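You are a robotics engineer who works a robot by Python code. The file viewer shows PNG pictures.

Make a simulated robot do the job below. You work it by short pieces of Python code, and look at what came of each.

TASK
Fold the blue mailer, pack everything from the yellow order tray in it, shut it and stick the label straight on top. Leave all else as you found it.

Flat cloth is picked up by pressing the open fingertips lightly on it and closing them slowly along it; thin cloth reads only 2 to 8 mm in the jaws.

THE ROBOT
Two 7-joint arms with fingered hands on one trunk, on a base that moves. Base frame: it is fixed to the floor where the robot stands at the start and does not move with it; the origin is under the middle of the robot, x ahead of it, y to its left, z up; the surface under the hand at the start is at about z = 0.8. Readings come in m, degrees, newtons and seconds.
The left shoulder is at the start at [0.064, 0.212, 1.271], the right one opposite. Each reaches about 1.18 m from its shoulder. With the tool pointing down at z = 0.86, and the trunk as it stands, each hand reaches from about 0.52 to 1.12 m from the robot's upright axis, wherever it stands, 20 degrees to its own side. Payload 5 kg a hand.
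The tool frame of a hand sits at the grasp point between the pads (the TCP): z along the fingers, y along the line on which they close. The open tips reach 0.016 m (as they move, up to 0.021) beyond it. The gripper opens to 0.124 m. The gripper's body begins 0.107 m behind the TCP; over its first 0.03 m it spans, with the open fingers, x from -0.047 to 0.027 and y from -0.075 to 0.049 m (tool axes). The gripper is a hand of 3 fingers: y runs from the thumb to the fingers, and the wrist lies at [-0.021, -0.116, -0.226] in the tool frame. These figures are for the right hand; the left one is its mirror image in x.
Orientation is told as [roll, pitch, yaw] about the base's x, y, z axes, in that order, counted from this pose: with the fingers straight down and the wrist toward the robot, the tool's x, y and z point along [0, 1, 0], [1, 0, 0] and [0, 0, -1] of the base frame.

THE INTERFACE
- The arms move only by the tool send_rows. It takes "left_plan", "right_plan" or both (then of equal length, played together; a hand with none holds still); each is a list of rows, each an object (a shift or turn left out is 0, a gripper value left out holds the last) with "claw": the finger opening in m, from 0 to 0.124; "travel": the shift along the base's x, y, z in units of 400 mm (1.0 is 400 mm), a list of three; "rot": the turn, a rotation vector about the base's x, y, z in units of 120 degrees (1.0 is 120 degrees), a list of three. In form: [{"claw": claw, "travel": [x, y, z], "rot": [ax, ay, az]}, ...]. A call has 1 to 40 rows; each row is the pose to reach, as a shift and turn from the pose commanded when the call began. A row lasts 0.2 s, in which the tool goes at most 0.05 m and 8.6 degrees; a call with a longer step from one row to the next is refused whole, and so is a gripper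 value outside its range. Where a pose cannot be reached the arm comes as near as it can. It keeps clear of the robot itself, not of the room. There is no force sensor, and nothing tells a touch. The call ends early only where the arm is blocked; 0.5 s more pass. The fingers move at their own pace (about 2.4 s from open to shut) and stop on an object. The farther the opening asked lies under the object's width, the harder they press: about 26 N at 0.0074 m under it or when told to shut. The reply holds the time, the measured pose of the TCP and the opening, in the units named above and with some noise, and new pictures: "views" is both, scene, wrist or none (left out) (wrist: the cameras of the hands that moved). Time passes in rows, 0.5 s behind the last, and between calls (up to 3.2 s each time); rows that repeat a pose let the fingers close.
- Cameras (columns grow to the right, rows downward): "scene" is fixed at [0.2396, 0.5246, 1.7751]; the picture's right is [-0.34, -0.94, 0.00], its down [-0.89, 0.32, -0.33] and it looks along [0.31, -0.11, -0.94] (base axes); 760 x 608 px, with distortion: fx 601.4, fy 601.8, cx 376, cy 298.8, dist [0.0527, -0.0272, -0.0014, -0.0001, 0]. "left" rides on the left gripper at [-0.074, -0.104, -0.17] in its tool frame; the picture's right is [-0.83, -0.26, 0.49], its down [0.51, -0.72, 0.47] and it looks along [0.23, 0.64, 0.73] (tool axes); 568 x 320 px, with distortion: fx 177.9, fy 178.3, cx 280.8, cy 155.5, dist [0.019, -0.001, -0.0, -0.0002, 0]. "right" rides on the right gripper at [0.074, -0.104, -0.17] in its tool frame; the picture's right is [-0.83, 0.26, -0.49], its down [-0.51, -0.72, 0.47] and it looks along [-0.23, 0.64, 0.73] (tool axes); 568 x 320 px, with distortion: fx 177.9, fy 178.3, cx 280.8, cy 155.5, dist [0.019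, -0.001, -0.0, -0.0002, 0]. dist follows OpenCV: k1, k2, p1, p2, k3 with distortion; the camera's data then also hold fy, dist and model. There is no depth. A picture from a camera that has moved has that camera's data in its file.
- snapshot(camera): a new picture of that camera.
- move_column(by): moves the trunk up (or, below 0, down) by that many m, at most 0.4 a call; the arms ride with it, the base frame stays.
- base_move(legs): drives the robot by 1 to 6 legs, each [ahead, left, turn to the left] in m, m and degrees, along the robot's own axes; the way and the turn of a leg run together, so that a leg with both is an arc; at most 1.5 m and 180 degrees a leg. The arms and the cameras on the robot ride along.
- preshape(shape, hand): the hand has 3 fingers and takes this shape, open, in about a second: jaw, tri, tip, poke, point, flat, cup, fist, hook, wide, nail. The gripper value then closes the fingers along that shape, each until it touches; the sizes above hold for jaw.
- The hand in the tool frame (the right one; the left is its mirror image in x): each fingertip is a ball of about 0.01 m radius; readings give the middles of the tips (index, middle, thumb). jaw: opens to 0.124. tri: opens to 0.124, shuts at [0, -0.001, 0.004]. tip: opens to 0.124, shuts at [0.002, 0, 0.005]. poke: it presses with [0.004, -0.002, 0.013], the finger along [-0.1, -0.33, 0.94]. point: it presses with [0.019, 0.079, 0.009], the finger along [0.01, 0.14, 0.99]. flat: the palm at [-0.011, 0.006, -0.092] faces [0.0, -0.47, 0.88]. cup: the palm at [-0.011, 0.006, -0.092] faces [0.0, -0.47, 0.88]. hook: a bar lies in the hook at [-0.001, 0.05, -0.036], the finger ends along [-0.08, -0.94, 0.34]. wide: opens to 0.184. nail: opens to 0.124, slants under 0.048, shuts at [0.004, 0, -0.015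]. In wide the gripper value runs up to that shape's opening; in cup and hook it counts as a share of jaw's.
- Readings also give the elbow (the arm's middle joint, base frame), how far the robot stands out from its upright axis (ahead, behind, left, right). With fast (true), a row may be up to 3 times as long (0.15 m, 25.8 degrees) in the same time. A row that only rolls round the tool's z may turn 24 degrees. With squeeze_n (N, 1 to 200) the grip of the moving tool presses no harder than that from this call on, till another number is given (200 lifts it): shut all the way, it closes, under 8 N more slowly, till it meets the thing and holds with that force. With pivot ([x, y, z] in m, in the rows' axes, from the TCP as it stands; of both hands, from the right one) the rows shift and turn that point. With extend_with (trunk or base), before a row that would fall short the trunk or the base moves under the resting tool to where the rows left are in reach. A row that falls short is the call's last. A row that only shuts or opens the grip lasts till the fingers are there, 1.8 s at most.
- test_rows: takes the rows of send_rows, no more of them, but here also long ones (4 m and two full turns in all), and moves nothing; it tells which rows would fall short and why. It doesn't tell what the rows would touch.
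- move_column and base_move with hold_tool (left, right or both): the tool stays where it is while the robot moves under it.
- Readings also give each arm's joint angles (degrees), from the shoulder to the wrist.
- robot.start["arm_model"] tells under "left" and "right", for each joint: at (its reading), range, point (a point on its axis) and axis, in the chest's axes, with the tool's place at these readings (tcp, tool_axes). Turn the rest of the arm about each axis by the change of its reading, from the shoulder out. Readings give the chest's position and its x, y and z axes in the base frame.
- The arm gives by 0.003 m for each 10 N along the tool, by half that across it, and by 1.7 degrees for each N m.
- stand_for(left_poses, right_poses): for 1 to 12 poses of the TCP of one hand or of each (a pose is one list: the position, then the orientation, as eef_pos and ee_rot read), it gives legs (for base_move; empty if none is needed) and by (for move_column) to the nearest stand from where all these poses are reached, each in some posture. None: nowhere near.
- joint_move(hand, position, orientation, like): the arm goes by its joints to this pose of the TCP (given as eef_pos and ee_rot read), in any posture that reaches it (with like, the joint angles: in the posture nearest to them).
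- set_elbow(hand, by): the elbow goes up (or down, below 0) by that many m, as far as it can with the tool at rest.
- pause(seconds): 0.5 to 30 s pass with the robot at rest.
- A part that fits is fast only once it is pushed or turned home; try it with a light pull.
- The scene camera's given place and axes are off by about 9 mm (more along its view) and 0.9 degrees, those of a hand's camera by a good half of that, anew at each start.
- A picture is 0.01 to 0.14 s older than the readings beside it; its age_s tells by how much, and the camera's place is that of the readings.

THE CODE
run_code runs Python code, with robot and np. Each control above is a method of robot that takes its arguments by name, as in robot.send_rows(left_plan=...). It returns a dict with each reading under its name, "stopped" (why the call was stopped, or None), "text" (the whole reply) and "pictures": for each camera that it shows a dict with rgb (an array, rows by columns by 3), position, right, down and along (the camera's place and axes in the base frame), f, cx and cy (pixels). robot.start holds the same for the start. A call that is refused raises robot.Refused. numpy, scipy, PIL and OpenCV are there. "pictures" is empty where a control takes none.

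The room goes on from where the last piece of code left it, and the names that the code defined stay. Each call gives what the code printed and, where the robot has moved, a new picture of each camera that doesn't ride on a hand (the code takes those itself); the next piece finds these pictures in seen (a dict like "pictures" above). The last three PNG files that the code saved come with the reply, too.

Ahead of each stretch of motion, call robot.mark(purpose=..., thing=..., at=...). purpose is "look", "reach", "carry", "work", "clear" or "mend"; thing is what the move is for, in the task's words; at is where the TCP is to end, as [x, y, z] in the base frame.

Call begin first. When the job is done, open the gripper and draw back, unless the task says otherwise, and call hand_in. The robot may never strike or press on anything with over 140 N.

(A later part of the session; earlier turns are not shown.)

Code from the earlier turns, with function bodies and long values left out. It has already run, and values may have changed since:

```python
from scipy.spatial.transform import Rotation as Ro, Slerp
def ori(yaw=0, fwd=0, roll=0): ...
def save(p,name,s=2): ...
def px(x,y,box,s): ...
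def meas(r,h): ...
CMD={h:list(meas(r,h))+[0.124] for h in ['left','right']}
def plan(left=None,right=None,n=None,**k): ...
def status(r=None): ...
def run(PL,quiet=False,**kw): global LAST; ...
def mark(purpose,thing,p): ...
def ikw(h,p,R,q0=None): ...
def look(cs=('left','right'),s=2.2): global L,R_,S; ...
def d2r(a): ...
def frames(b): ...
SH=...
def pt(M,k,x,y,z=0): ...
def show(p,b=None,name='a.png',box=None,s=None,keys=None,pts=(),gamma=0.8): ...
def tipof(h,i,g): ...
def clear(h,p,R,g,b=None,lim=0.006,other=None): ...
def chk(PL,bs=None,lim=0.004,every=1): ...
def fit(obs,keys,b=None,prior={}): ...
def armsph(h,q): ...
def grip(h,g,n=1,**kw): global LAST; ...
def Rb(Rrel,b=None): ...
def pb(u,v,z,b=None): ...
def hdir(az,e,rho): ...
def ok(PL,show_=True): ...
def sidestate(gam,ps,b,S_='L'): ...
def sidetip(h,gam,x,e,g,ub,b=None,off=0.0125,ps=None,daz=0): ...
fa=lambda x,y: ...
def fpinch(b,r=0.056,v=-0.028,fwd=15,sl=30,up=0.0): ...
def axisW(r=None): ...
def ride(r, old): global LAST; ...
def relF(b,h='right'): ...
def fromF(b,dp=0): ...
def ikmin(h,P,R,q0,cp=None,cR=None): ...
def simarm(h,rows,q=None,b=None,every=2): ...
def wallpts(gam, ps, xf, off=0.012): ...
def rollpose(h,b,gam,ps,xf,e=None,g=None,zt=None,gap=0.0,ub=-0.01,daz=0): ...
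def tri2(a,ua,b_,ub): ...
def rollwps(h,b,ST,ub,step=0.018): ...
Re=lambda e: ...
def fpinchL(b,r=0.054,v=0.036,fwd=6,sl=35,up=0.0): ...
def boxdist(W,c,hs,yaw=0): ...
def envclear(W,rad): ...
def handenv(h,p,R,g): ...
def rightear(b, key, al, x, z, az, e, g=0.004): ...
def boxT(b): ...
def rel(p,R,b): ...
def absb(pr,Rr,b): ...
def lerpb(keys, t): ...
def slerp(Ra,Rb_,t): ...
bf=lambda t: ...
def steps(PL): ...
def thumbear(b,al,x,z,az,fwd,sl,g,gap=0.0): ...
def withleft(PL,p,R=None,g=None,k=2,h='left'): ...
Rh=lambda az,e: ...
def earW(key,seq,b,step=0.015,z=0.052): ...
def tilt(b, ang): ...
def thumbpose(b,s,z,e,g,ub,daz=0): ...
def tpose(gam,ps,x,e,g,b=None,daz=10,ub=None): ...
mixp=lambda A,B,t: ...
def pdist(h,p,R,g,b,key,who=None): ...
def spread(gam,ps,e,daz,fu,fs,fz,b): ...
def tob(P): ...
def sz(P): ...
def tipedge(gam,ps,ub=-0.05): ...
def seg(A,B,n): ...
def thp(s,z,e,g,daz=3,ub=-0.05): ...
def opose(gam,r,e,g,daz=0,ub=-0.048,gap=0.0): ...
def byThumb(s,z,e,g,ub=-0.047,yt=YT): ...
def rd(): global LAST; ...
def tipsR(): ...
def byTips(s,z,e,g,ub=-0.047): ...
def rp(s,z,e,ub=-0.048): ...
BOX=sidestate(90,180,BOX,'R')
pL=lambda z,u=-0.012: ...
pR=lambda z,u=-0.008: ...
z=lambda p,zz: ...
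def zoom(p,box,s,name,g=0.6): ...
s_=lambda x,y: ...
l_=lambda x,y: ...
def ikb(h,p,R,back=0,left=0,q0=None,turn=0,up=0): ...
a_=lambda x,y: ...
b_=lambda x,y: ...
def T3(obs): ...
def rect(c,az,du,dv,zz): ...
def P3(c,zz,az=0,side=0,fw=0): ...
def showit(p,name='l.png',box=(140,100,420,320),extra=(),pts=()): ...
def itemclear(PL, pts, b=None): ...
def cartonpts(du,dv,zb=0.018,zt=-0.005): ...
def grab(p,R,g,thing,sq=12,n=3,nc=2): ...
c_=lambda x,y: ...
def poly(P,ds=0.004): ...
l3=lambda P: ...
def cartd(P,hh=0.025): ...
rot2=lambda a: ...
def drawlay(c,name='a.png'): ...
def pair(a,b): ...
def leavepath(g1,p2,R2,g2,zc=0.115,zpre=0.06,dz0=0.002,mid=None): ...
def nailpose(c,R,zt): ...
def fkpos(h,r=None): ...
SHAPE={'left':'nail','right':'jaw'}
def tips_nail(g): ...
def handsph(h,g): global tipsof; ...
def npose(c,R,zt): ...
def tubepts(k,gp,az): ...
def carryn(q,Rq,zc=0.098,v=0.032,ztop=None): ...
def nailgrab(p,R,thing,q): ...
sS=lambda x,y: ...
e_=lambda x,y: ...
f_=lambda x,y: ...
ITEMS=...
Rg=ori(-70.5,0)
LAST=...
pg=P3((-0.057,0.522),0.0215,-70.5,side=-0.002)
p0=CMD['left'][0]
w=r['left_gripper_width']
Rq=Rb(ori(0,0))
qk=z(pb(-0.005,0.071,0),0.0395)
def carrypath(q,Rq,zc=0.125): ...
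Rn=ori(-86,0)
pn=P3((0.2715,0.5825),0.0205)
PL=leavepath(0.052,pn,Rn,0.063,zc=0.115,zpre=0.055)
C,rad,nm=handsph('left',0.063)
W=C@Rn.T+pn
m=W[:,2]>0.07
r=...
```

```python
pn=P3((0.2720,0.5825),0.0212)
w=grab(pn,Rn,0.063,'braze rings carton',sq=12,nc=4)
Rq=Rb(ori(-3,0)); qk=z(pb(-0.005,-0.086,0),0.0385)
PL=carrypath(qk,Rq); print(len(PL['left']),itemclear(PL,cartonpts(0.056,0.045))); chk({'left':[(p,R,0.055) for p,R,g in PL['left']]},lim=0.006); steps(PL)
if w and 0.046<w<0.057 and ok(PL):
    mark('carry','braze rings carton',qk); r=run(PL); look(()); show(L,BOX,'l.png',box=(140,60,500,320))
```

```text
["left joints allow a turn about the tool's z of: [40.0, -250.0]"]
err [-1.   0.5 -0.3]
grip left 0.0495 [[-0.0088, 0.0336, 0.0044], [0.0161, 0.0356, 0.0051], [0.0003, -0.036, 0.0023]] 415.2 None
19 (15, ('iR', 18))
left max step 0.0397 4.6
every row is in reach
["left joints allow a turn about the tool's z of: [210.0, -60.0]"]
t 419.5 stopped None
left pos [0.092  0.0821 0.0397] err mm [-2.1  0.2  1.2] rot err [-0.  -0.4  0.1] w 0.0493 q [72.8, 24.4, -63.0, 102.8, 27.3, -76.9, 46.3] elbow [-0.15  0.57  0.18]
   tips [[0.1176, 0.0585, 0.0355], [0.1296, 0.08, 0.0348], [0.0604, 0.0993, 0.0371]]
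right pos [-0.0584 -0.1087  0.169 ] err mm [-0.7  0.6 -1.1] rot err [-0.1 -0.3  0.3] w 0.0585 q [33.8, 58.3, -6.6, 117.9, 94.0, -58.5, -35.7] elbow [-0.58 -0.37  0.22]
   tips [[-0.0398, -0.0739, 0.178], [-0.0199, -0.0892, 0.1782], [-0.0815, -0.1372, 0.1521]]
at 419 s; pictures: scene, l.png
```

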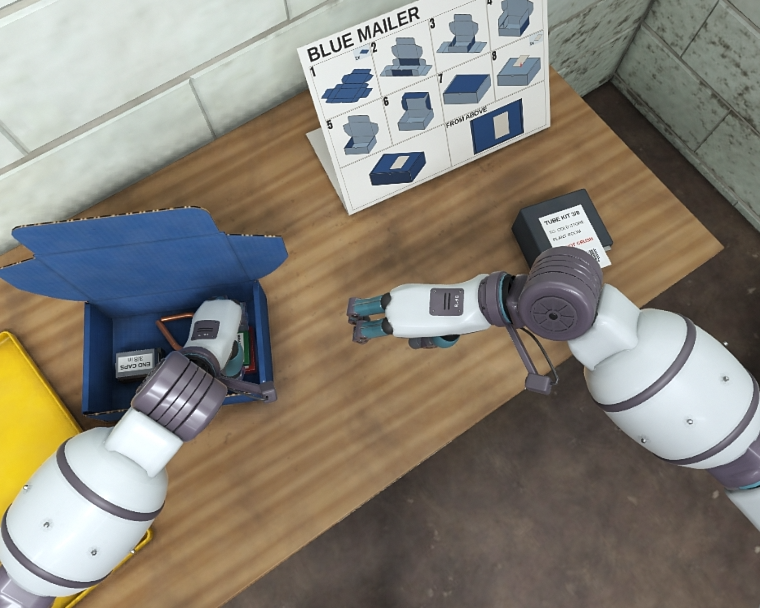

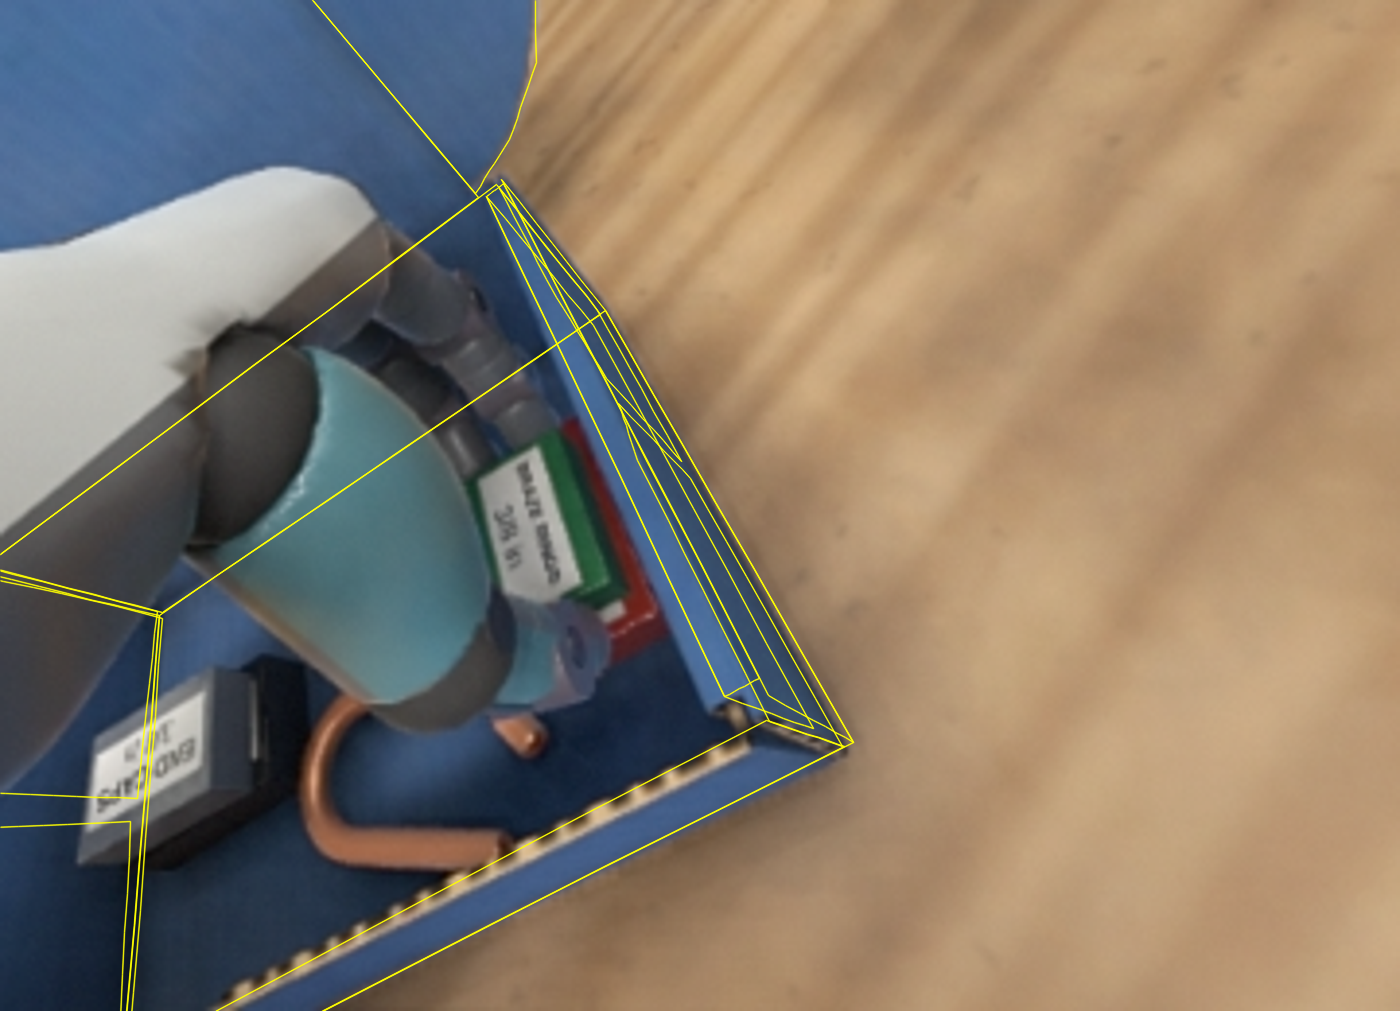

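```python
from scipy.optimize import brentq
SG={'left':1,'right':-1}; DK={'left':'dL','right':'dR'}
def lidpt(h,x,n,hh,b):
    M=frames(b); return pt(M,'lid',hh,SG[h]*(0.122+x),n)
print(tob(lidpt('left',0.0,0.05,0.1,BOX)),tob(lidpt('right',0.071,0.0,0.1,BOX)))
def flapstate(ph,al,b=None): return dict(BOX if b is None else b,dL=ph,dR=ph,lid=al)
def flappose(h,ph,al,a,be,e=30,g=0.10,hh=0.125,gap=0.0,b=None):
    bb=flapstate(ph,al,b); R=Rb(hdir(-SG[h]*be,e,SG[h]*90),bb)
    def pose(d):
        x=a*np.cos(d2r(ph))+d*np.sin(d2r(ph)); n=a*np.sin(d2r(ph))-d*np.cos(d2r(ph))
        return lidpt(h,x,n,hh,bb)-R@tipof(h,0,g)
    f=lambda d:pdist(h,pose(d),R,g,bb,DK[h],['index','middle'])[0]-gap
    ds=np.arange(0.08,0.0,-0.002); v=[f(d) for d in ds]; i=next((i for i,t in enumerate(v) if t<0),None)
    d=brentq(f,ds[i],ds[i-1]) if i else np.nan
    return pose(d),R,g,d,bb
for ph,al,a,be in [(0,0,0.073,20),(0,0,0.069,22),(15,0,0.064,24),(30,0,0.059,28),(50,0,0.054,34),(75,0,0.053,42),(100,0,0.053,48),(100,25,0.053,48),(100,50,0.05,48)]:
    out={}
    for h in ('left','right'): out[h]=flappose(h,ph,al,a,be)
    for h,h2 in (('left','right'),('right','left')):
        p,R,g,d,bb=out[h]
        if np.isnan(d): print(ph,h,'none'); continue
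        q=ikw(h,p,R,[48,27,-16,104,26,-47,82] if h=='left' else [37,11,-17,121,-23,-70,108]); A,ra=armsph(h,q[0])
        print(ph,al,h,'d',round(d,4),tob(p).round(3),pdist(h,p,R,g,bb,DK[h])[1:],clear(h,p,R,g,bb,0.012,out[h2][:3]),q[0].astype(int),q[1],q[3],round(envclear(A,ra).min()*1000))
```

```text
[0.04072161 0.122      0.1823295 ] [ 0.09070276 -0.193       0.18095657]
0 0 left d 0.0203 [0.081 0.141 0.2  ] ('middle', array([ 0.07715221, -0.1032377 , -0.00911868])) {'dL': ('middle', 0)} [ 50  16 -20 108  -6 -67 101] 0.0 [-0.27  0.54  0.07] 23
0 0 right d 0.0203 [ 0.081 -0.141  0.2  ] ('middle', array([ 0.07715221,  0.1032377 , -0.00911868])) {'dR': ('middle', 0)} [ 45   0 -23 112 -46 -88 114] 0.0 [-0.39  0.02  0.03] 88
0 0 left d 0.03 [0.089 0.138 0.2  ] ('index', array([ 0.0813321 , -0.14030314, -0.00489357])) {'lid': ('thumb', 7), 'dL': ('index', 0)} [ 51  17 -20 107  -4 -65 100] 0.0 [-0.26  0.54  0.07] 24
0 0 right d 0.03 [ 0.089 -0.138  0.2  ] ('index', array([ 0.0813321 ,  0.14030314, -0.00489357])) {'lid': ('thumb', 7), 'dR': ('index', 0)} [ 45   1 -22 112 -43 -87 114] 0.0 [-0.38  0.01  0.03] 88
15 0 left d 0.023 [0.063 0.138 0.201] ('index', array([ 0.08030079, -0.1373821 , -0.00708797])) {'dL': ('index', 0)} [ 48  18 -19 110  -1 -66  98] 0.0 [-0.28  0.56  0.06] 29
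15 0 right d 0.023 [ 0.063 -0.138  0.201] ('index', array([ 0.08030079,  0.1373821 , -0.00708797])) {'dR': ('index', 0)} [ 43   1 -23 116 -43 -87 112] 0.0 [-0.4   0.01  0.03] 99
30 0 left d 0.0177 [0.04  0.133 0.201] ('index', array([ 0.07958558, -0.13739237, -0.00793875])) {'dL': ('index', 0)} [ 46  21 -18 114   4 -64  95] 0.0 [-0.29  0.58  0.06] 39
30 0 right d 0.0177 [ 0.04  -0.133  0.201] ('index', array([ 0.07958558,  0.13739237, -0.00793875])) {'dR': ('index', 0)} [ 41   2 -24 120 -40 -86 110] 0.0 [-0.42  0.01  0.02] 106
50 0 left d 0.0121 [0.015 0.121 0.201] ('middle', array([ 0.06587502, -0.10325376, -0.011     ])) {'dL': ('middle', 0)} [ 44  24 -17 117  11 -62  92] 0.0 [-0.3   0.61  0.07] 51
50 0 right d 0.0121 [ 0.015 -0.121  0.201] ('middle', array([ 0.06587502,  0.10325376, -0.011     ])) {'dR': ('middle', 0)} [ 39   4 -25 123 -36 -84 107] 0.0 [-0.44 -0.    0.01] 106
75 0 left d 0.011 [-0.005  0.107  0.201] ('index', array([ 0.05300004, -0.12500002, -0.011     ])) {'dL': ('index', 0)} [ 44  29 -18 118  21 -59  87] 0.0 [-0.31  0.65  0.08] 61
75 0 right d 0.011 [-0.005 -0.107  0.201] ('index', array([ 0.05300004,  0.12500002, -0.011     ])) {'dR': ('index', 0)} [ 37   7 -25 127 -29 -82 104] 0.0 [-0.46 -0.02  0.01] 112
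100 0 left d 0.011 [-0.015  0.09   0.201] ('index', array([ 0.05300003, -0.12500002, -0.011     ])) {'dL': ('index', 0)} [ 44  32 -19 118  28 -56  84] 0.0 [-0.31  0.67  0.09] 69
100 0 right d 0.011 [-0.015 -0.09   0.201] ('index', array([ 0.05300003,  0.12500002, -0.011     ])) {'dR': ('index', 0)} [ 37   9 -26 127 -23 -80 103] 0.0 [-0.46 -0.04  0.01] 111
100 25 left d 0.011 [-0.063  0.09   0.167] ('index', array([ 0.05300002, -0.12500004, -0.011     ])) {'dL': ('index', 0)} [ 35  32 -15 122  27 -54  82] 0.0 [-0.37  0.68  0.07] 66
100 25 right d 0.011 [-0.063 -0.09   0.167] ('index', array([ 0.05300002,  0.12500004, -0.011     ])) {'dR': ('index', 0)} [ 30   8 -28 131 -29 -77 104] 0.0 [-0.52 -0.02 -0.  ] 117
100 50 left d 0.011 [-0.09   0.09   0.118] ('index', array([ 0.05      , -0.12500004, -0.011     ])) {'dL': ('index', 0), 'oL': ('middle', 9), 'sL': ('middle', 9), 'iL': ('middle', 10)} [ 28  30 -13 122  27 -49  78] 0.0 [-0.42  0.68  0.06] 40
100 50 right d 0.011 [-0.09  -0.09   0.118] ('index', array([ 0.05      ,  0.12500004, -0.011     ])) {'dR': ('index', 0), 'oR': ('middle', 9), 'sR': ('middle', 9), 'iR': ('middle', 11)} [ 24   9 -30 130 -33 -71 108] 0.0 [-0.57 -0.02 -0.01] 109
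at 419 s; pictures: none, as the robot has not moved
```

```python
EH=30; HH=0.113; GF=0.10
def outv(h): return pb(0,SG[h],0)-pb(0,0,0)
F0={h:flappose(h,0,0,0.0705,21,EH,GF,HH) for h in SG}
for h in SG: p,R,g,d,bb=F0[h]; print(h,round(d,4),tob(p).round(3),pdist(h,p,R,g,bb,DK[h])[1:],pdist(h,p,R,g,bb,DK[h],['middle']),clear(h,p,R,g,bb,0.015))
PRE={h:(F0[h][0]+0.012*outv(h),F0[h][1],GF) for h in SG}
p,R,g=CMD['left']; pm=z(p,0.0395)
rowsL=[(pm,R,0.066),(pm+[0,0,0.002],R,0.066)]
old=CMD['left']; CMD['left']=list(rowsL[-1])
Rl1=PRE['left'][1]; Rr1=PRE['right'][1]
WLf=[(pm+[0,0,0.035],R,0.066,0.03),(z(pb(-0.012,-0.08,0),0.115),R,0.066),(z(pb(-0.04,0.02,0),0.16),slerp(R,Rl1,0.3),0.08),(PRE['left'][0]-0.075*Rl1[:,2]+0.005*outv('left'),slerp(R,Rl1,0.93),GF),(PRE['left'][0]-0.04*Rl1[:,2],Rl1,GF)]
PLl=plan(left=WLf); CMD['left']=old; rowsL+=PLl['left']
pr0,Rr0,_=CMD['right']; print(np.degrees(Ro.from_matrix(Rr1@Rr0.T).magnitude()),len(rowsL))
Rm=Rb(ori(-10,25))
WRf=[(z(pb(-0.08,-0.29,0),0.19),slerp(Rr0,Rr1,0.6),0.085),(PRE['right'][0]-0.075*Rr1[:,2]+0.02*outv('right'),slerp(Rr0,Rr1,0.93),GF),(PRE['right'][0]-0.04*Rr1[:,2],Rr1,GF)]
PLr=plan(right=WRf); print(len(PLr['right']))
n=max(len(rowsL),len(PLr['right']))
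PL={'left':rowsL+[rowsL[-1]]*(n-len(rowsL)),'right':[tuple(CMD['right'])]*(n-len(PLr['right']))+PLr['right']}
steps(PL); ok(PL); chk(PL,lim=0.008)
simarm('left',PL['left'],every=4); simarm('right',PL['right'],every=4)
print([handenv('right',*PL['right'][i]) for i in range(0,n,4)])
```

```text
left 0.0288 [0.089 0.139 0.188] ('index', array([ 0.08239443, -0.12830061, -0.00343177])) (np.float64(0.0063078685115272705), 'middle', array([ 0.08062062, -0.09368467, -0.01458777])) {'lid': ('thumb', 6), 'dL': ('index', 0)}
right 0.0288 [ 0.089 -0.139  0.188] ('index', array([ 0.08239443,  0.12830061, -0.00343177])) (np.float64(0.006307868511527198), 'middle', array([ 0.08062062,  0.09368467, -0.01458777])) {'lid': ('thumb', 6), 'dR': ('index', 0)}
139.49897050663822 17
19
left max step 0.0367 7.2
right max step 0.0341 7.3
every row is in reach
0 [0.094 0.082 0.04 ] [ 73  24 -63 102  28 -77  46] 0.0 0.0 el [-0.14  0.57  0.18] env 85 box 129
4 [0.094 0.111 0.124] [ 75  28 -58 110  32 -83  50] 0.0 0.0 el [-0.14  0.59  0.21] env 107 box 185
8 [0.123 0.207 0.168] [ 64  38 -44 119  26 -75  69] 0.0 0.0 el [-0.2   0.68  0.18] env 87 box 235
12 [0.188 0.264 0.201] [ 56  37 -32 118  16 -70  89] 0.0 0.0 el [-0.24  0.69  0.15] env 71 box 235
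16 [0.256 0.282 0.208] [ 52  26 -25 111  -1 -67 108] 0.0 0.0 el [-0.26  0.62  0.1 ] env 45 box 184
18 [0.256 0.282 0.208] [ 52  26 -25 111  -1 -67 108] 0.0 0.0 el [-0.26  0.62  0.1 ] env 45 box 184
0 [-0.058 -0.106  0.172] [ 30  58  -4 120  91 -54 -29] 0.0 0.0 el [-0.59 -0.37  0.22] env 214 box 402
4 [-0.059 -0.092  0.179] [ 16  46   7 129  67 -44   2] 0.0 0.0 el [-0.65 -0.3   0.14] env 218 box 428
8 [-0.06  -0.079  0.186] [ 14  21  12 138  36 -51  26] 0.0 0.0 el [-0.66 -0.13  0.03] env 197 box 390
12 [-0.025 -0.061  0.199] [ 19  -8   9 140   3 -57  39] 0.0 0.0 el [-0.58  0.1  -0.01] env 159 box 310
16 [ 0.063 -0.035  0.222] [ 30 -22  -1 129 -39 -61  71] 0.0 0.0 el [-0.48  0.21  0.03] env 130 box 217
18 [ 0.117 -0.015  0.208] [ 36 -22  -6 118 -55 -69  94] 0.0 0.0 el [-0.43  0.2   0.04] env 117 box 170
[('thumb', 141), ('thumb', 141), ('thumb', 147), ('thumb', 166), ('index', 156)]
at 419 s; pictures: scene
```

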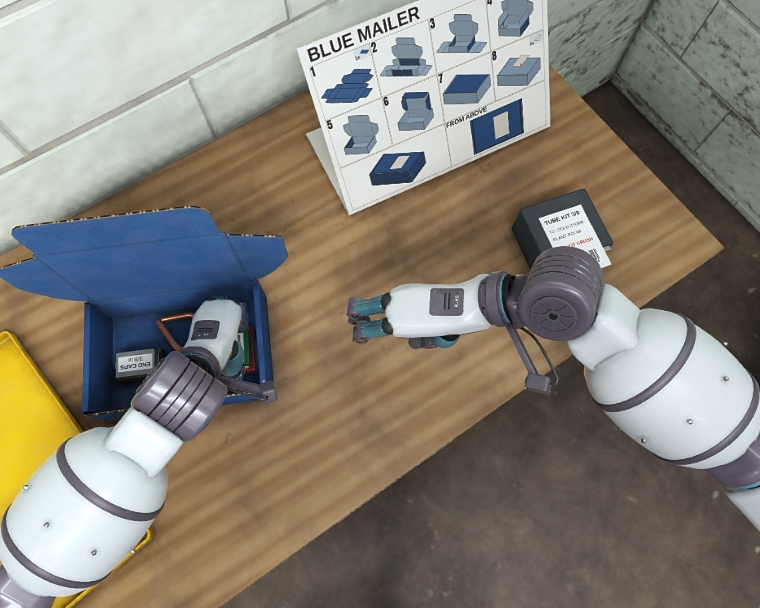

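```python
WRf=[(z(pb(0.02,-0.28,0),0.2),slerp(Rr0,Rr1,0.45),0.085),(PRE['right'][0]-0.06*Rr1[:,2]+0.035*outv('right'),slerp(Rr0,Rr1,0.88),GF),(PRE['right'][0]-0.04*Rr1[:,2],Rr1,GF)]
PLr=plan(right=WRf); print(len(PLr['right']))
n=max(len(rowsL),len(PLr['right']))
old=CMD['left']; CMD['left']=list(rowsL[1]); rowsL=rowsL[:2]+plan(left=WLf,n=n-2)['left']; CMD['left']=old
PL={'left':rowsL,'right':PLr['right']}
steps(PL); chk(PL,lim=0.008); simarm('right',PL['right'],every=4)
if ok(PL):
    mark('reach','blue mailer: dust flaps',PL['left'][-1][0]); r=run(PL); look(())
    show(L,BOX,'l.png'); show(R_,BOX,'r.png'); show(S,BOX,'s.png',box=(0,160,420,500))
```

```text
19
left max step 0.0338 6.3
right max step 0.0199 7.3
0 [-0.047 -0.109  0.174] [ 32  57  -5 118  91 -54 -29] 0.0 0.0 el [-0.58 -0.37  0.21] env 207 box 394
4 [-0.004 -0.106  0.188] [ 26  47   1 122  68 -44   2] 0.0 0.0 el [-0.6  -0.31  0.15] env 197 box 390
8 [ 0.037 -0.101  0.201] [ 27  24   6 127  34 -52  29] 0.0 0.0 el [-0.56 -0.17  0.04] env 146 box 334
12 [ 0.062 -0.072  0.21 ] [ 29  -3   6 130  -1 -58  45] 0.0 0.0 el [-0.51  0.05 -0.  ] env 119 box 244
16 [ 0.088 -0.041  0.217] [ 33 -22   0 126 -39 -60  72] 0.0 0.0 el [-0.46  0.2   0.04] env 120 box 195
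18 [ 0.117 -0.015  0.208] [ 36 -22  -6 118 -55 -69  94] 0.0 0.0 el [-0.43  0.2   0.04] env 117 box 170
every row is in reach
["left joints allow a turn about the tool's z of: [350.0, -100.0]", "right joints allow a turn about the tool's z of: [80.0, -200.0]"]
t 424.4 stopped None
left pos [0.2568 0.2833 0.2065] err mm [ 0.6  1.5 -1.8] rot err [ 0.1 -0.1  0. ] w 0.1017 q [51.9, 27.7, -26.0, 111.0, -0.4, -67.1, 109.8] elbow [-0.25  0.63  0.11]
   tips [[0.3064, 0.3186, 0.211], [0.2973, 0.3273, 0.1905], [0.2153, 0.2385, 0.2049]]
right pos [ 0.1167 -0.0156  0.2064] err mm [ 0.1 -0.9 -1.9] rot err [-0.4  0.1 -0. ] w 0.0994 q [38.6, -8.7, -14.8, 117.8, -50.1, -80.1, 103.6] elbow [-0.42  0.09  0.02]
   tips [[0.1211, -0.0752, 0.2121], [0.1071, -0.0741, 0.1913], [0.125, 0.0452, 0.2037]]
at 424 s; pictures: scene, l.png, r.png, s.png
```

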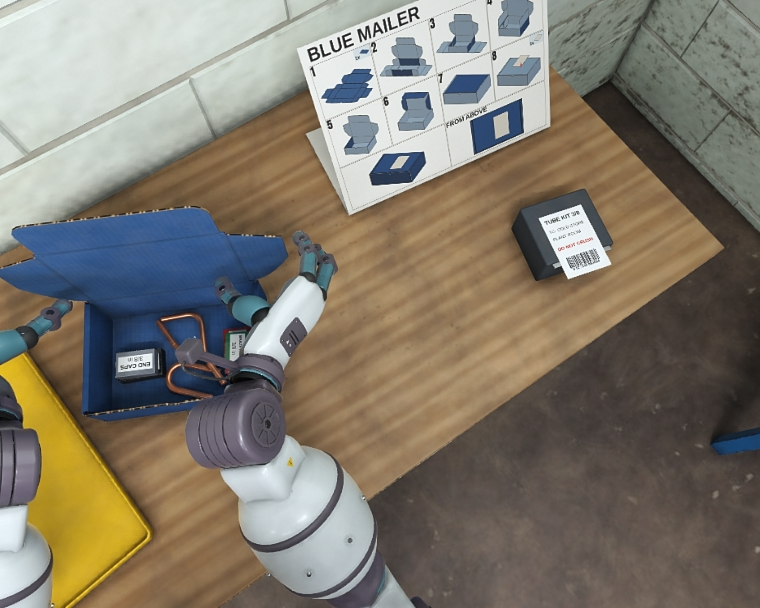

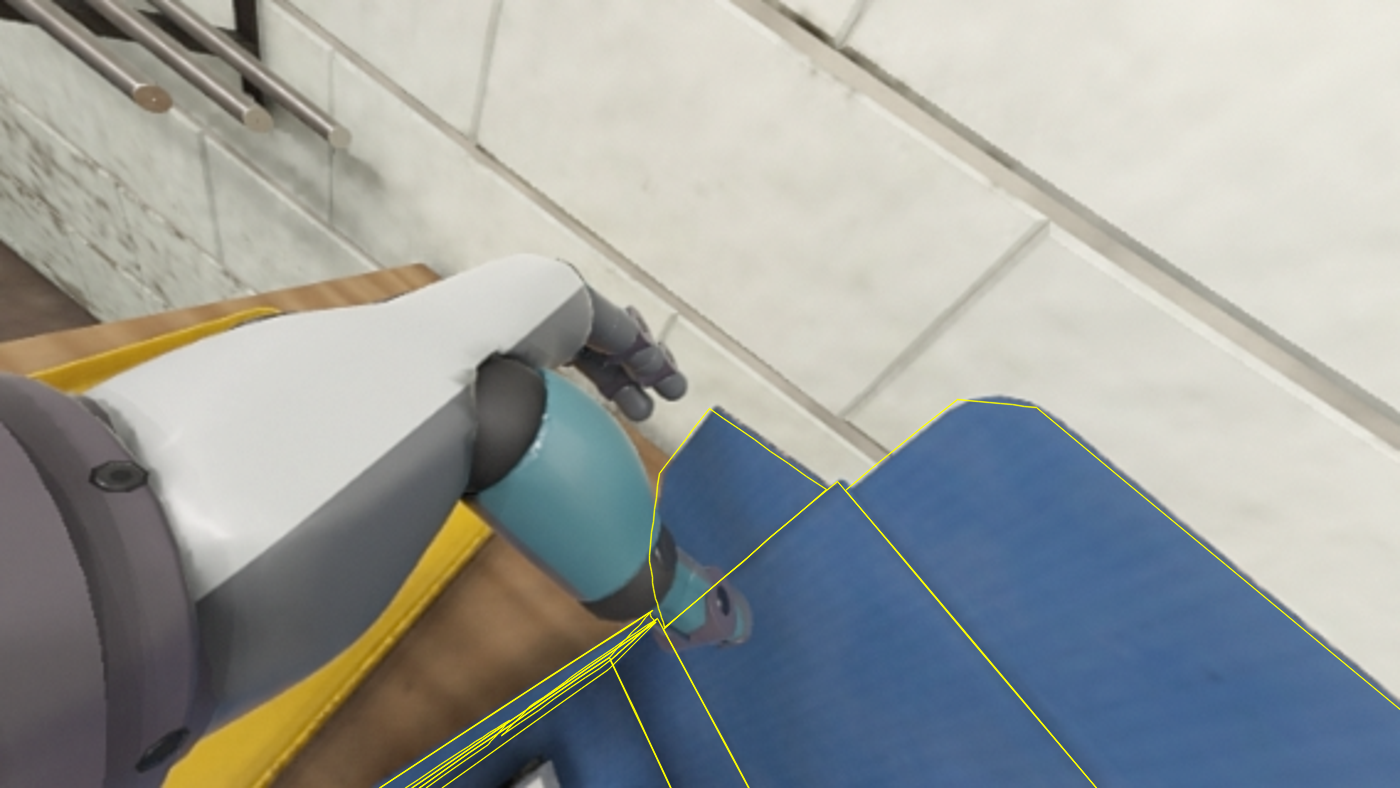

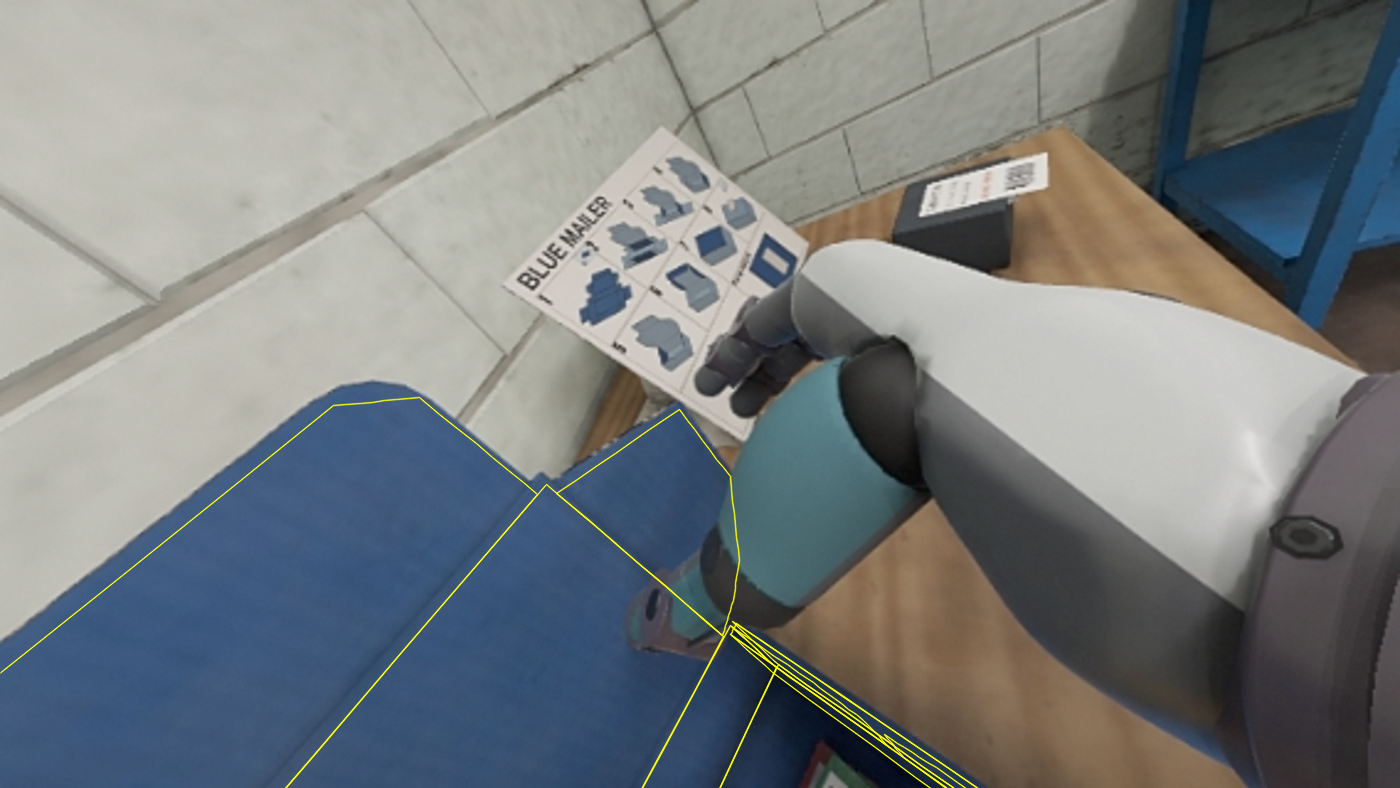

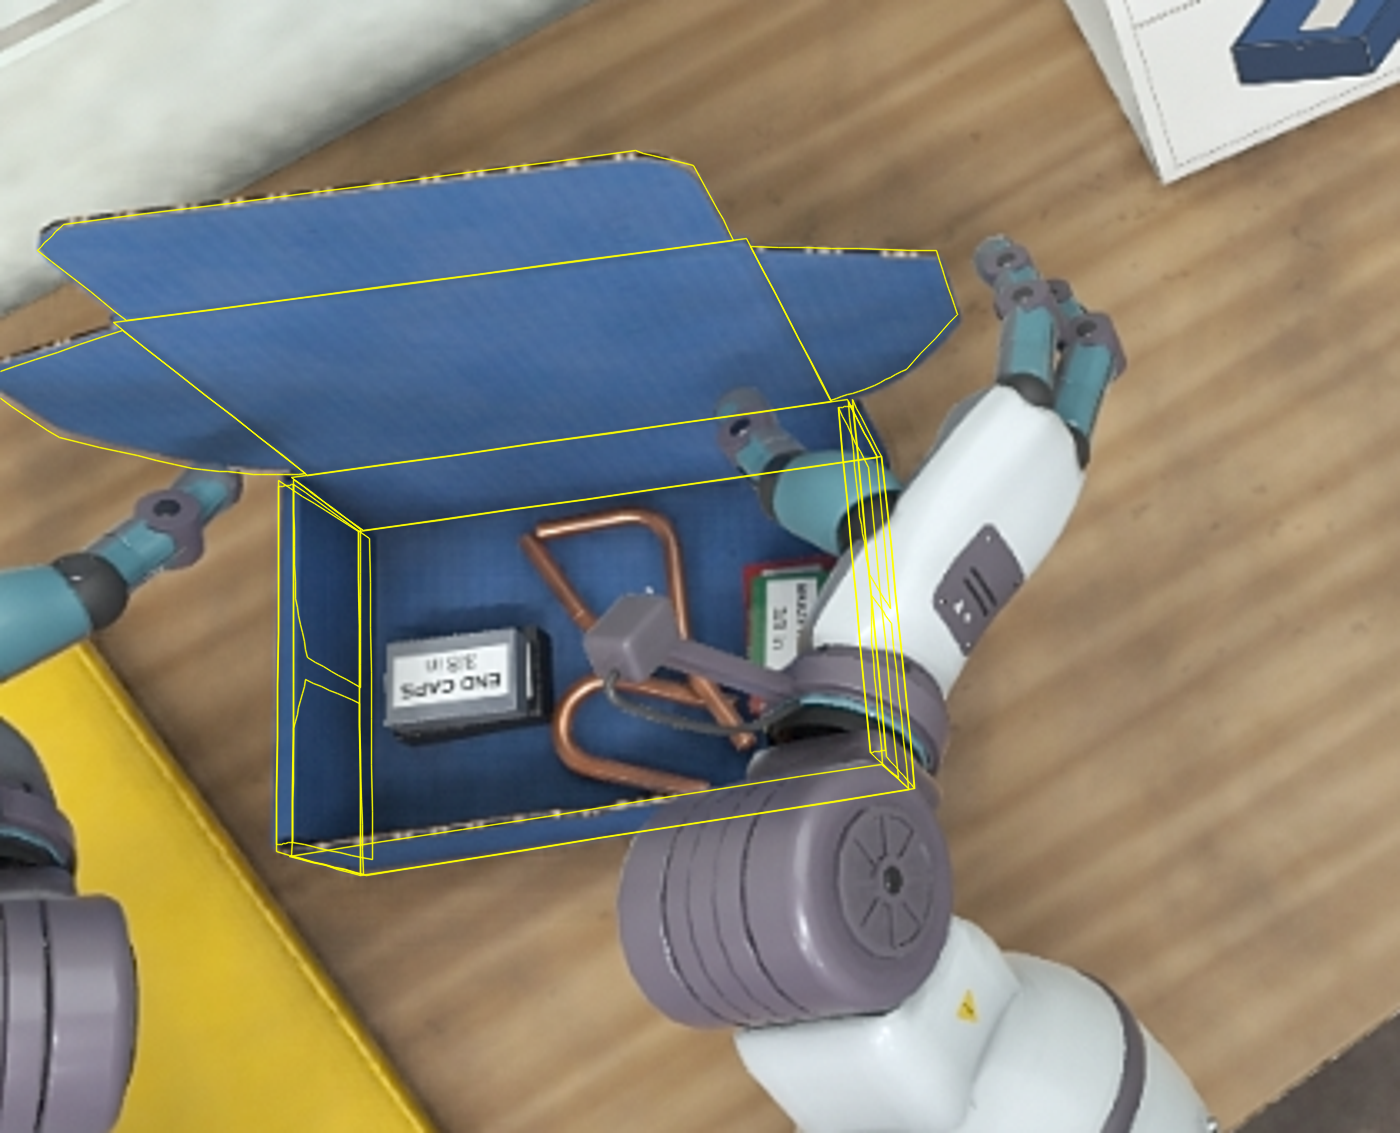

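```python
def flapwps(states,step=0.008):
    W={h:[] for h in SG}
    for ph,al,a,be,gap,*rest in states:
        for h in SG:
            p,R,g,d,bb=flappose(h,ph,al,a,be,EH,GF,rest[0] if rest else HH,gap); W[h].append((p,R,g,step))
    return W
W=flapwps([(0,0,0.0705,21,0),(7,2,0.067,21,-0.0015),(18,2,0.064,22,-0.001),(28,1,0.061,24,0)],0.007)
for w in W['right']: print(tob(w[0]).round(4))
PL=plan(**{h:[(PRE[h][0],PRE[h][1],GF,0.025),(W[h][0][0],W[h][0][1],GF,0.009)]+W[h][1:] for h in SG}); print(len(PL['left'])); steps(PL)
simarm('left',PL['left'],every=3)
if ok(PL):
    mark('work','blue mailer: dust flaps',PL['right'][-1][0]); r=run(PL,squeeze_n=200); look(()); bb=flapstate(28,1)
    show(L,bb,'l.png'); show(R_,bb,'r.png'); show(S,bb,'s.png',box=(0,160,420,500))
```

```text
[ 0.0889 -0.1395  0.1883]
[ 0.071  -0.1383  0.1889]
[ 0.0547 -0.1366  0.1886]
[ 0.0432 -0.1332  0.1886]
10
left max step 0.0239 1.1
right max step 0.0239 1.1
0 [0.27  0.267 0.196] [ 53  26 -27 108  -2 -66 110] 0.0 0.0 el [-0.25  0.61  0.1 ] env 40 box 166
3 [0.269 0.248 0.189] [ 53  24 -28 107  -4 -66 111] 0.0 0.0 el [-0.25  0.59  0.1 ] env 36 box 155
6 [0.251 0.255 0.189] [ 51  25 -28 110  -3 -66 111] 0.0 0.0 el [-0.26  0.61  0.09] env 42 box 168
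9 [0.231 0.26  0.189] [ 50  28 -27 113  -1 -66 110] 0.0 0.0 el [-0.27  0.63  0.09] env 48 box 184
every row is in reach
["left joints allow a turn about the tool's z of: [340.0, -100.0]", "right joints allow a turn about the tool's z of: [90.0, -200.0]"]
t 426.9 stopped None
left pos [0.2322 0.2625 0.1879] err mm [ 1.1  2.8 -0.7] rot err [-0.4 -0.1  0.3] w 0.1014 q [49.5, 27.6, -27.2, 113.0, -0.9, -65.5, 110.1] elbow [-0.27  0.63  0.09]
   tips [[0.285, 0.2971, 0.1921], [0.275, 0.3036, 0.1725], [0.1887, 0.2197, 0.1866]]
right pos [0.1175 0.0156 0.1885] err mm [-0.1 -3.1 -0.1] rot err [-0.1 -0.2 -0.3] w 0.0993 q [44.9, 9.5, -31.5, 117.1, -39.5, -93.5, 120.8] elbow [-0.4  -0.05  0.03]
   tips [[0.1245, -0.0444, 0.1931], [0.1121, -0.0444, 0.1721], [0.1229, 0.0768, 0.1861]]
at 427 s; pictures: scene, l.png, r.png, s.png
```

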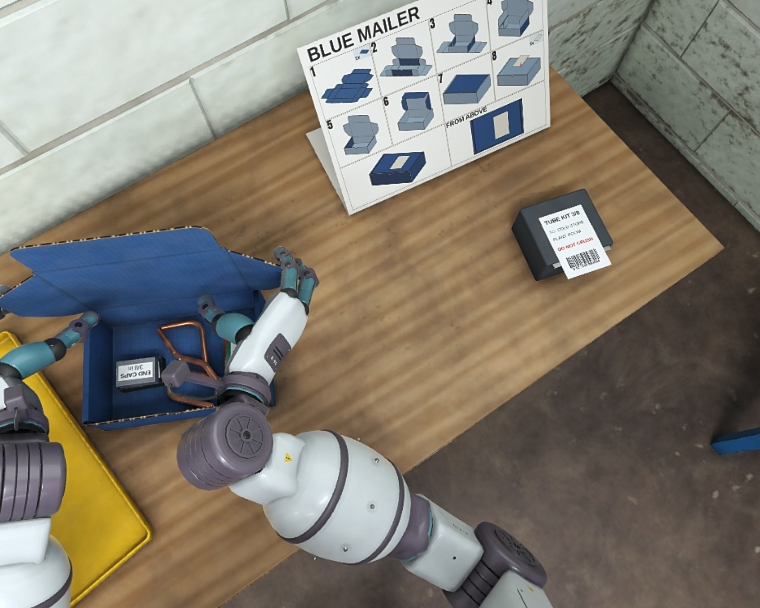

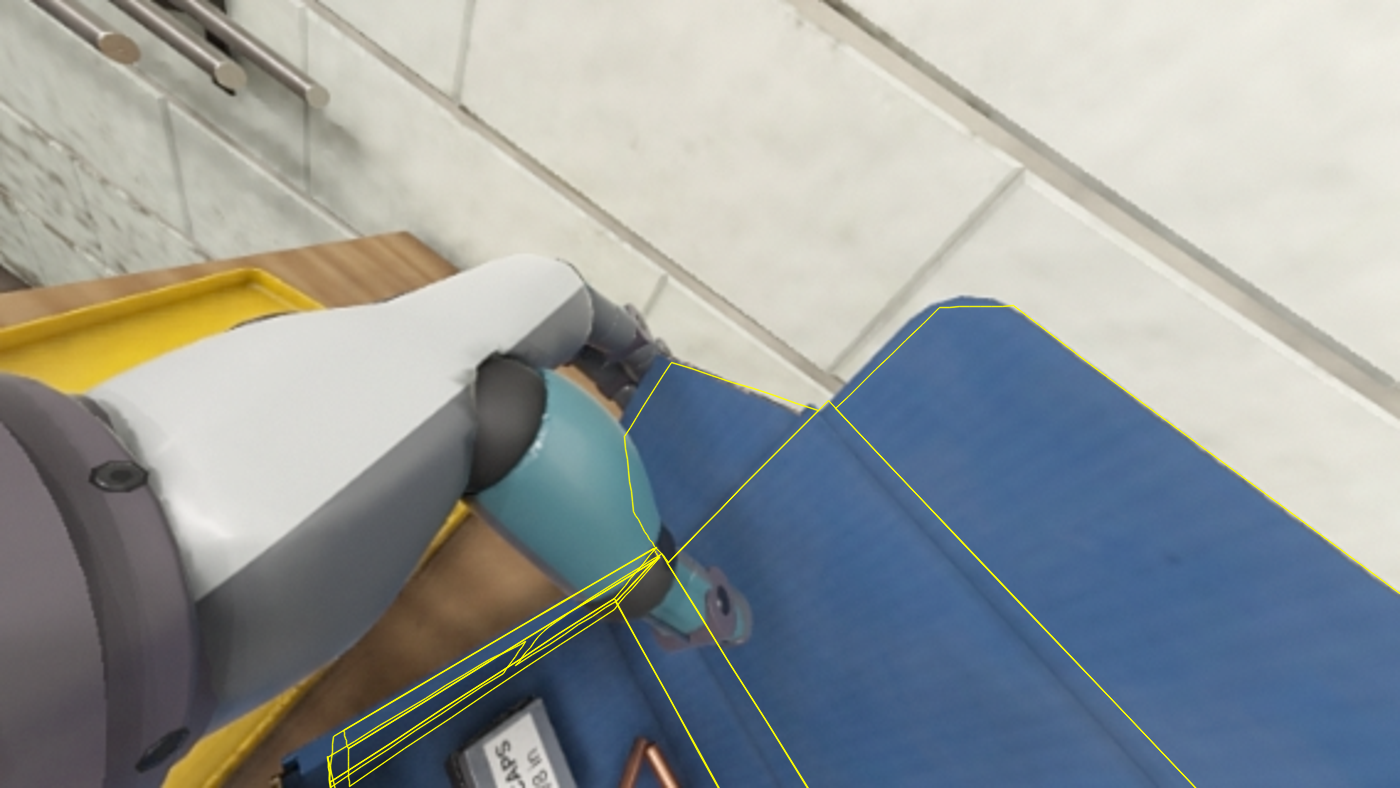

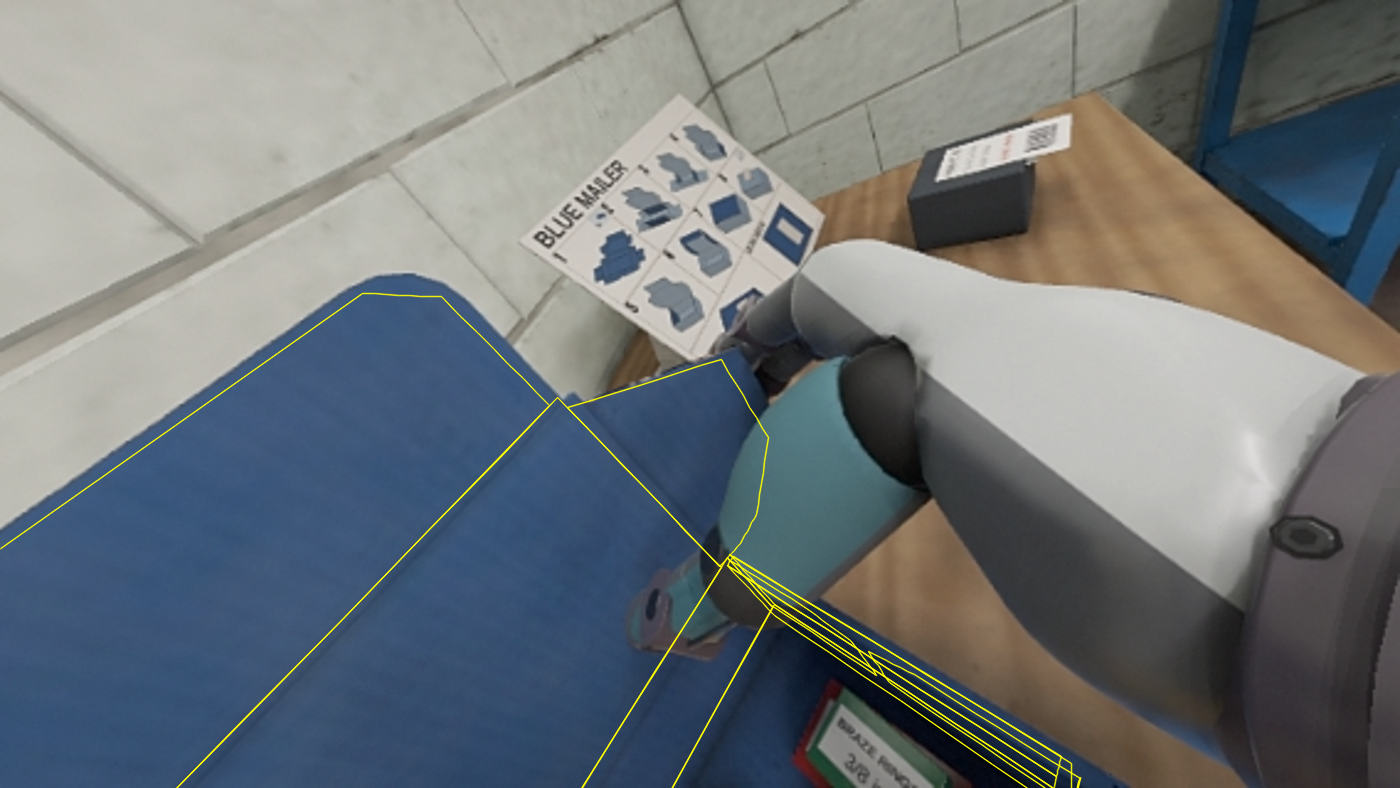

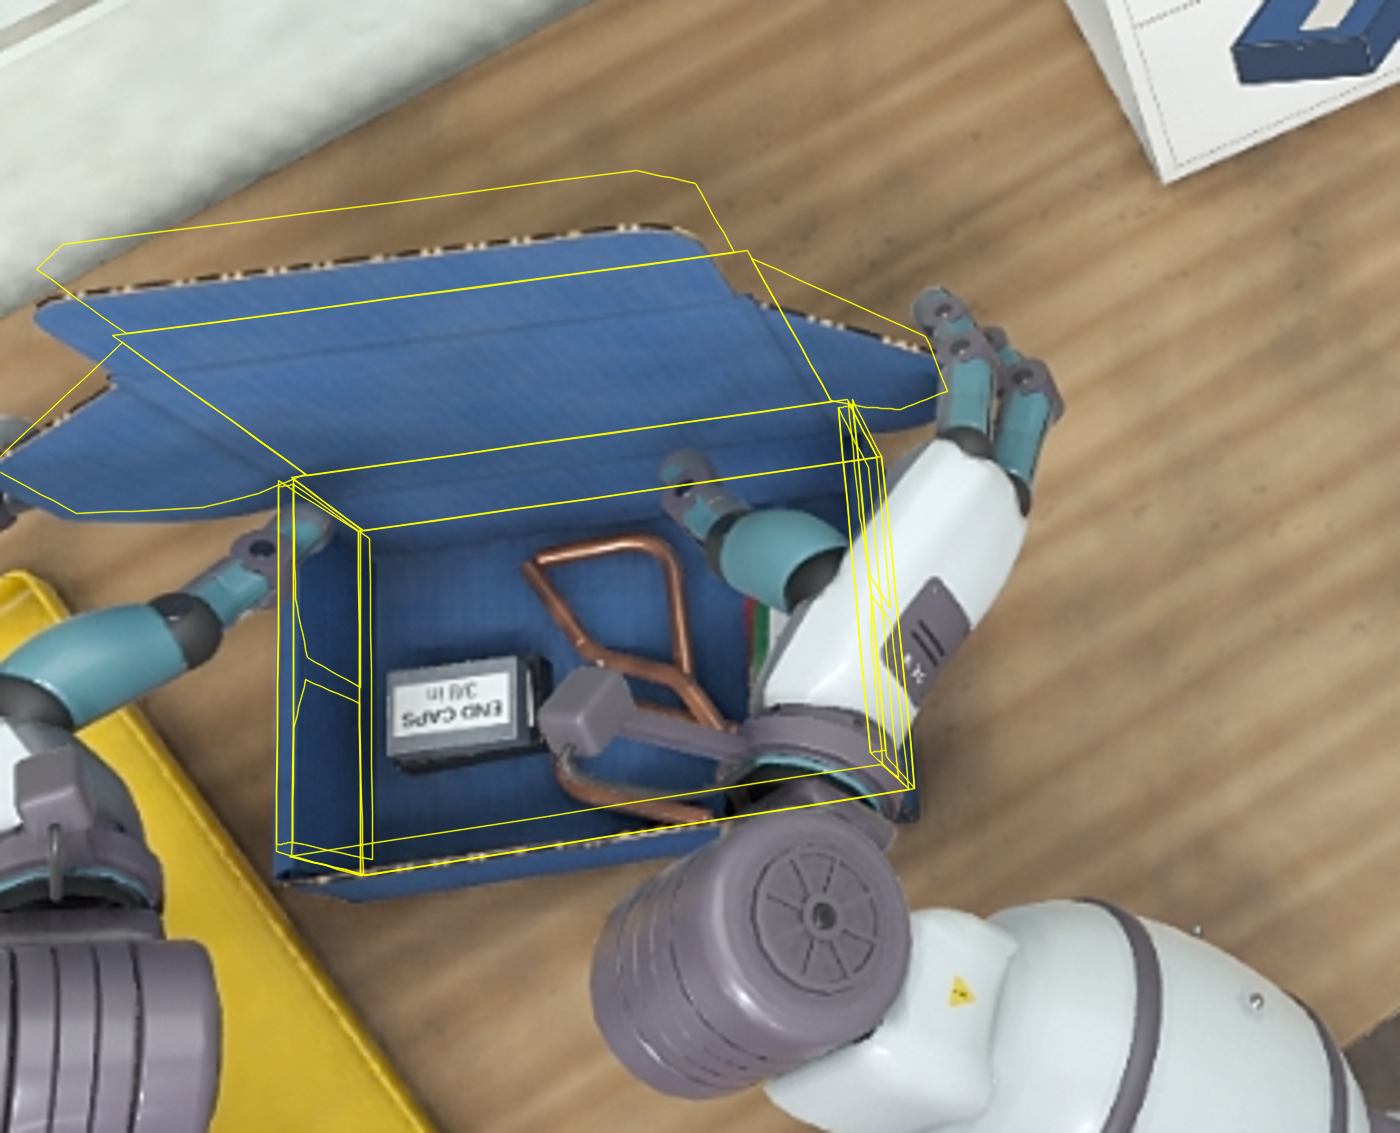

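```python
sS=lambda x,y:px(x,y,(0,160,420,500),1400/420); sH=lambda x,y:px(x,y,(0,0,568,320),1400/568)
print(SH['dR'],SH['F'][:3])
obs=[(S,('lid',0.169,-0.122),sS(749,294)),(S,('lid',0.169,0.122),sS(108,378)),(S,('base',-0.087,-0.132),sS(918,820)),(S,('base',-0.087,0.132),sS(358,902)),(S,('F',0.08,-0.1295),sS(280,885)),
 (L,('dL',0.071,-0.137),sH(661,352)),(R_,('dR',0.071,0.137),sH(737,347)),(L,('lid',0.169,0.122),sH(808,403)),(R_,('lid',0.169,-0.122),sH(573,392)),(S,('dR',0.071,0.137),sS(940,352))]
b2=fit(obs,['u','v','yaw','lid','dL','dR'],flapstate(20,3))
show(S,b2,'s.png',box=(0,160,420,500))
for h in SG:
    p,R=meas(LAST,h); print(h,pdist(h,p,R,0.1,b2,DK[h],['index']),pdist(h,p,R,0.1,b2,DK[h],['middle']),LAST[h+'_fingertips'])
```

```text
[(0, 0.002), (0.02, 0.01), (0.04, 0.025), (0.071, 0.075), (0.071, 0.137), (0, 0.162)] [(0, -0.1295), (0.08, -0.1295), (0.08, 0.1295)]
{'u': 0.123, 'v': 0.1642, 'yaw': -25.6, 'lid': 2.1, 'dL': 16.0, 'dR': 17.5} res [0.7 1.3 0.8 0.6 2.  1.3 3.1 2.1 5.7 1.1]
left (np.float64(-0.0023994183586156905), 'index', array([ 0.07884875, -0.12504603, -0.00498978])) (np.float64(-0.00045535073547569183), 'middle', array([ 0.07018433, -0.09067825, -0.01054465])) [[-0.0081, 0.0625, 0.0053], [0.0146, 0.0593, 0.005], [-0.0005, -0.0609, 0.0039]]
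right (np.float64(-0.00014591382400140195), 'index', array([ 0.08071472,  0.12901764, -0.00661685])) (np.float64(0.004818308382625037), 'middle', array([ 0.07550967,  0.09404971, -0.01533565])) [[0.0082, 0.0598, 0.0052], [-0.0162, 0.0601, 0.0049], [-0.0001, -0.0613, 0.0044]]
at 427 s; pictures: s.png
```

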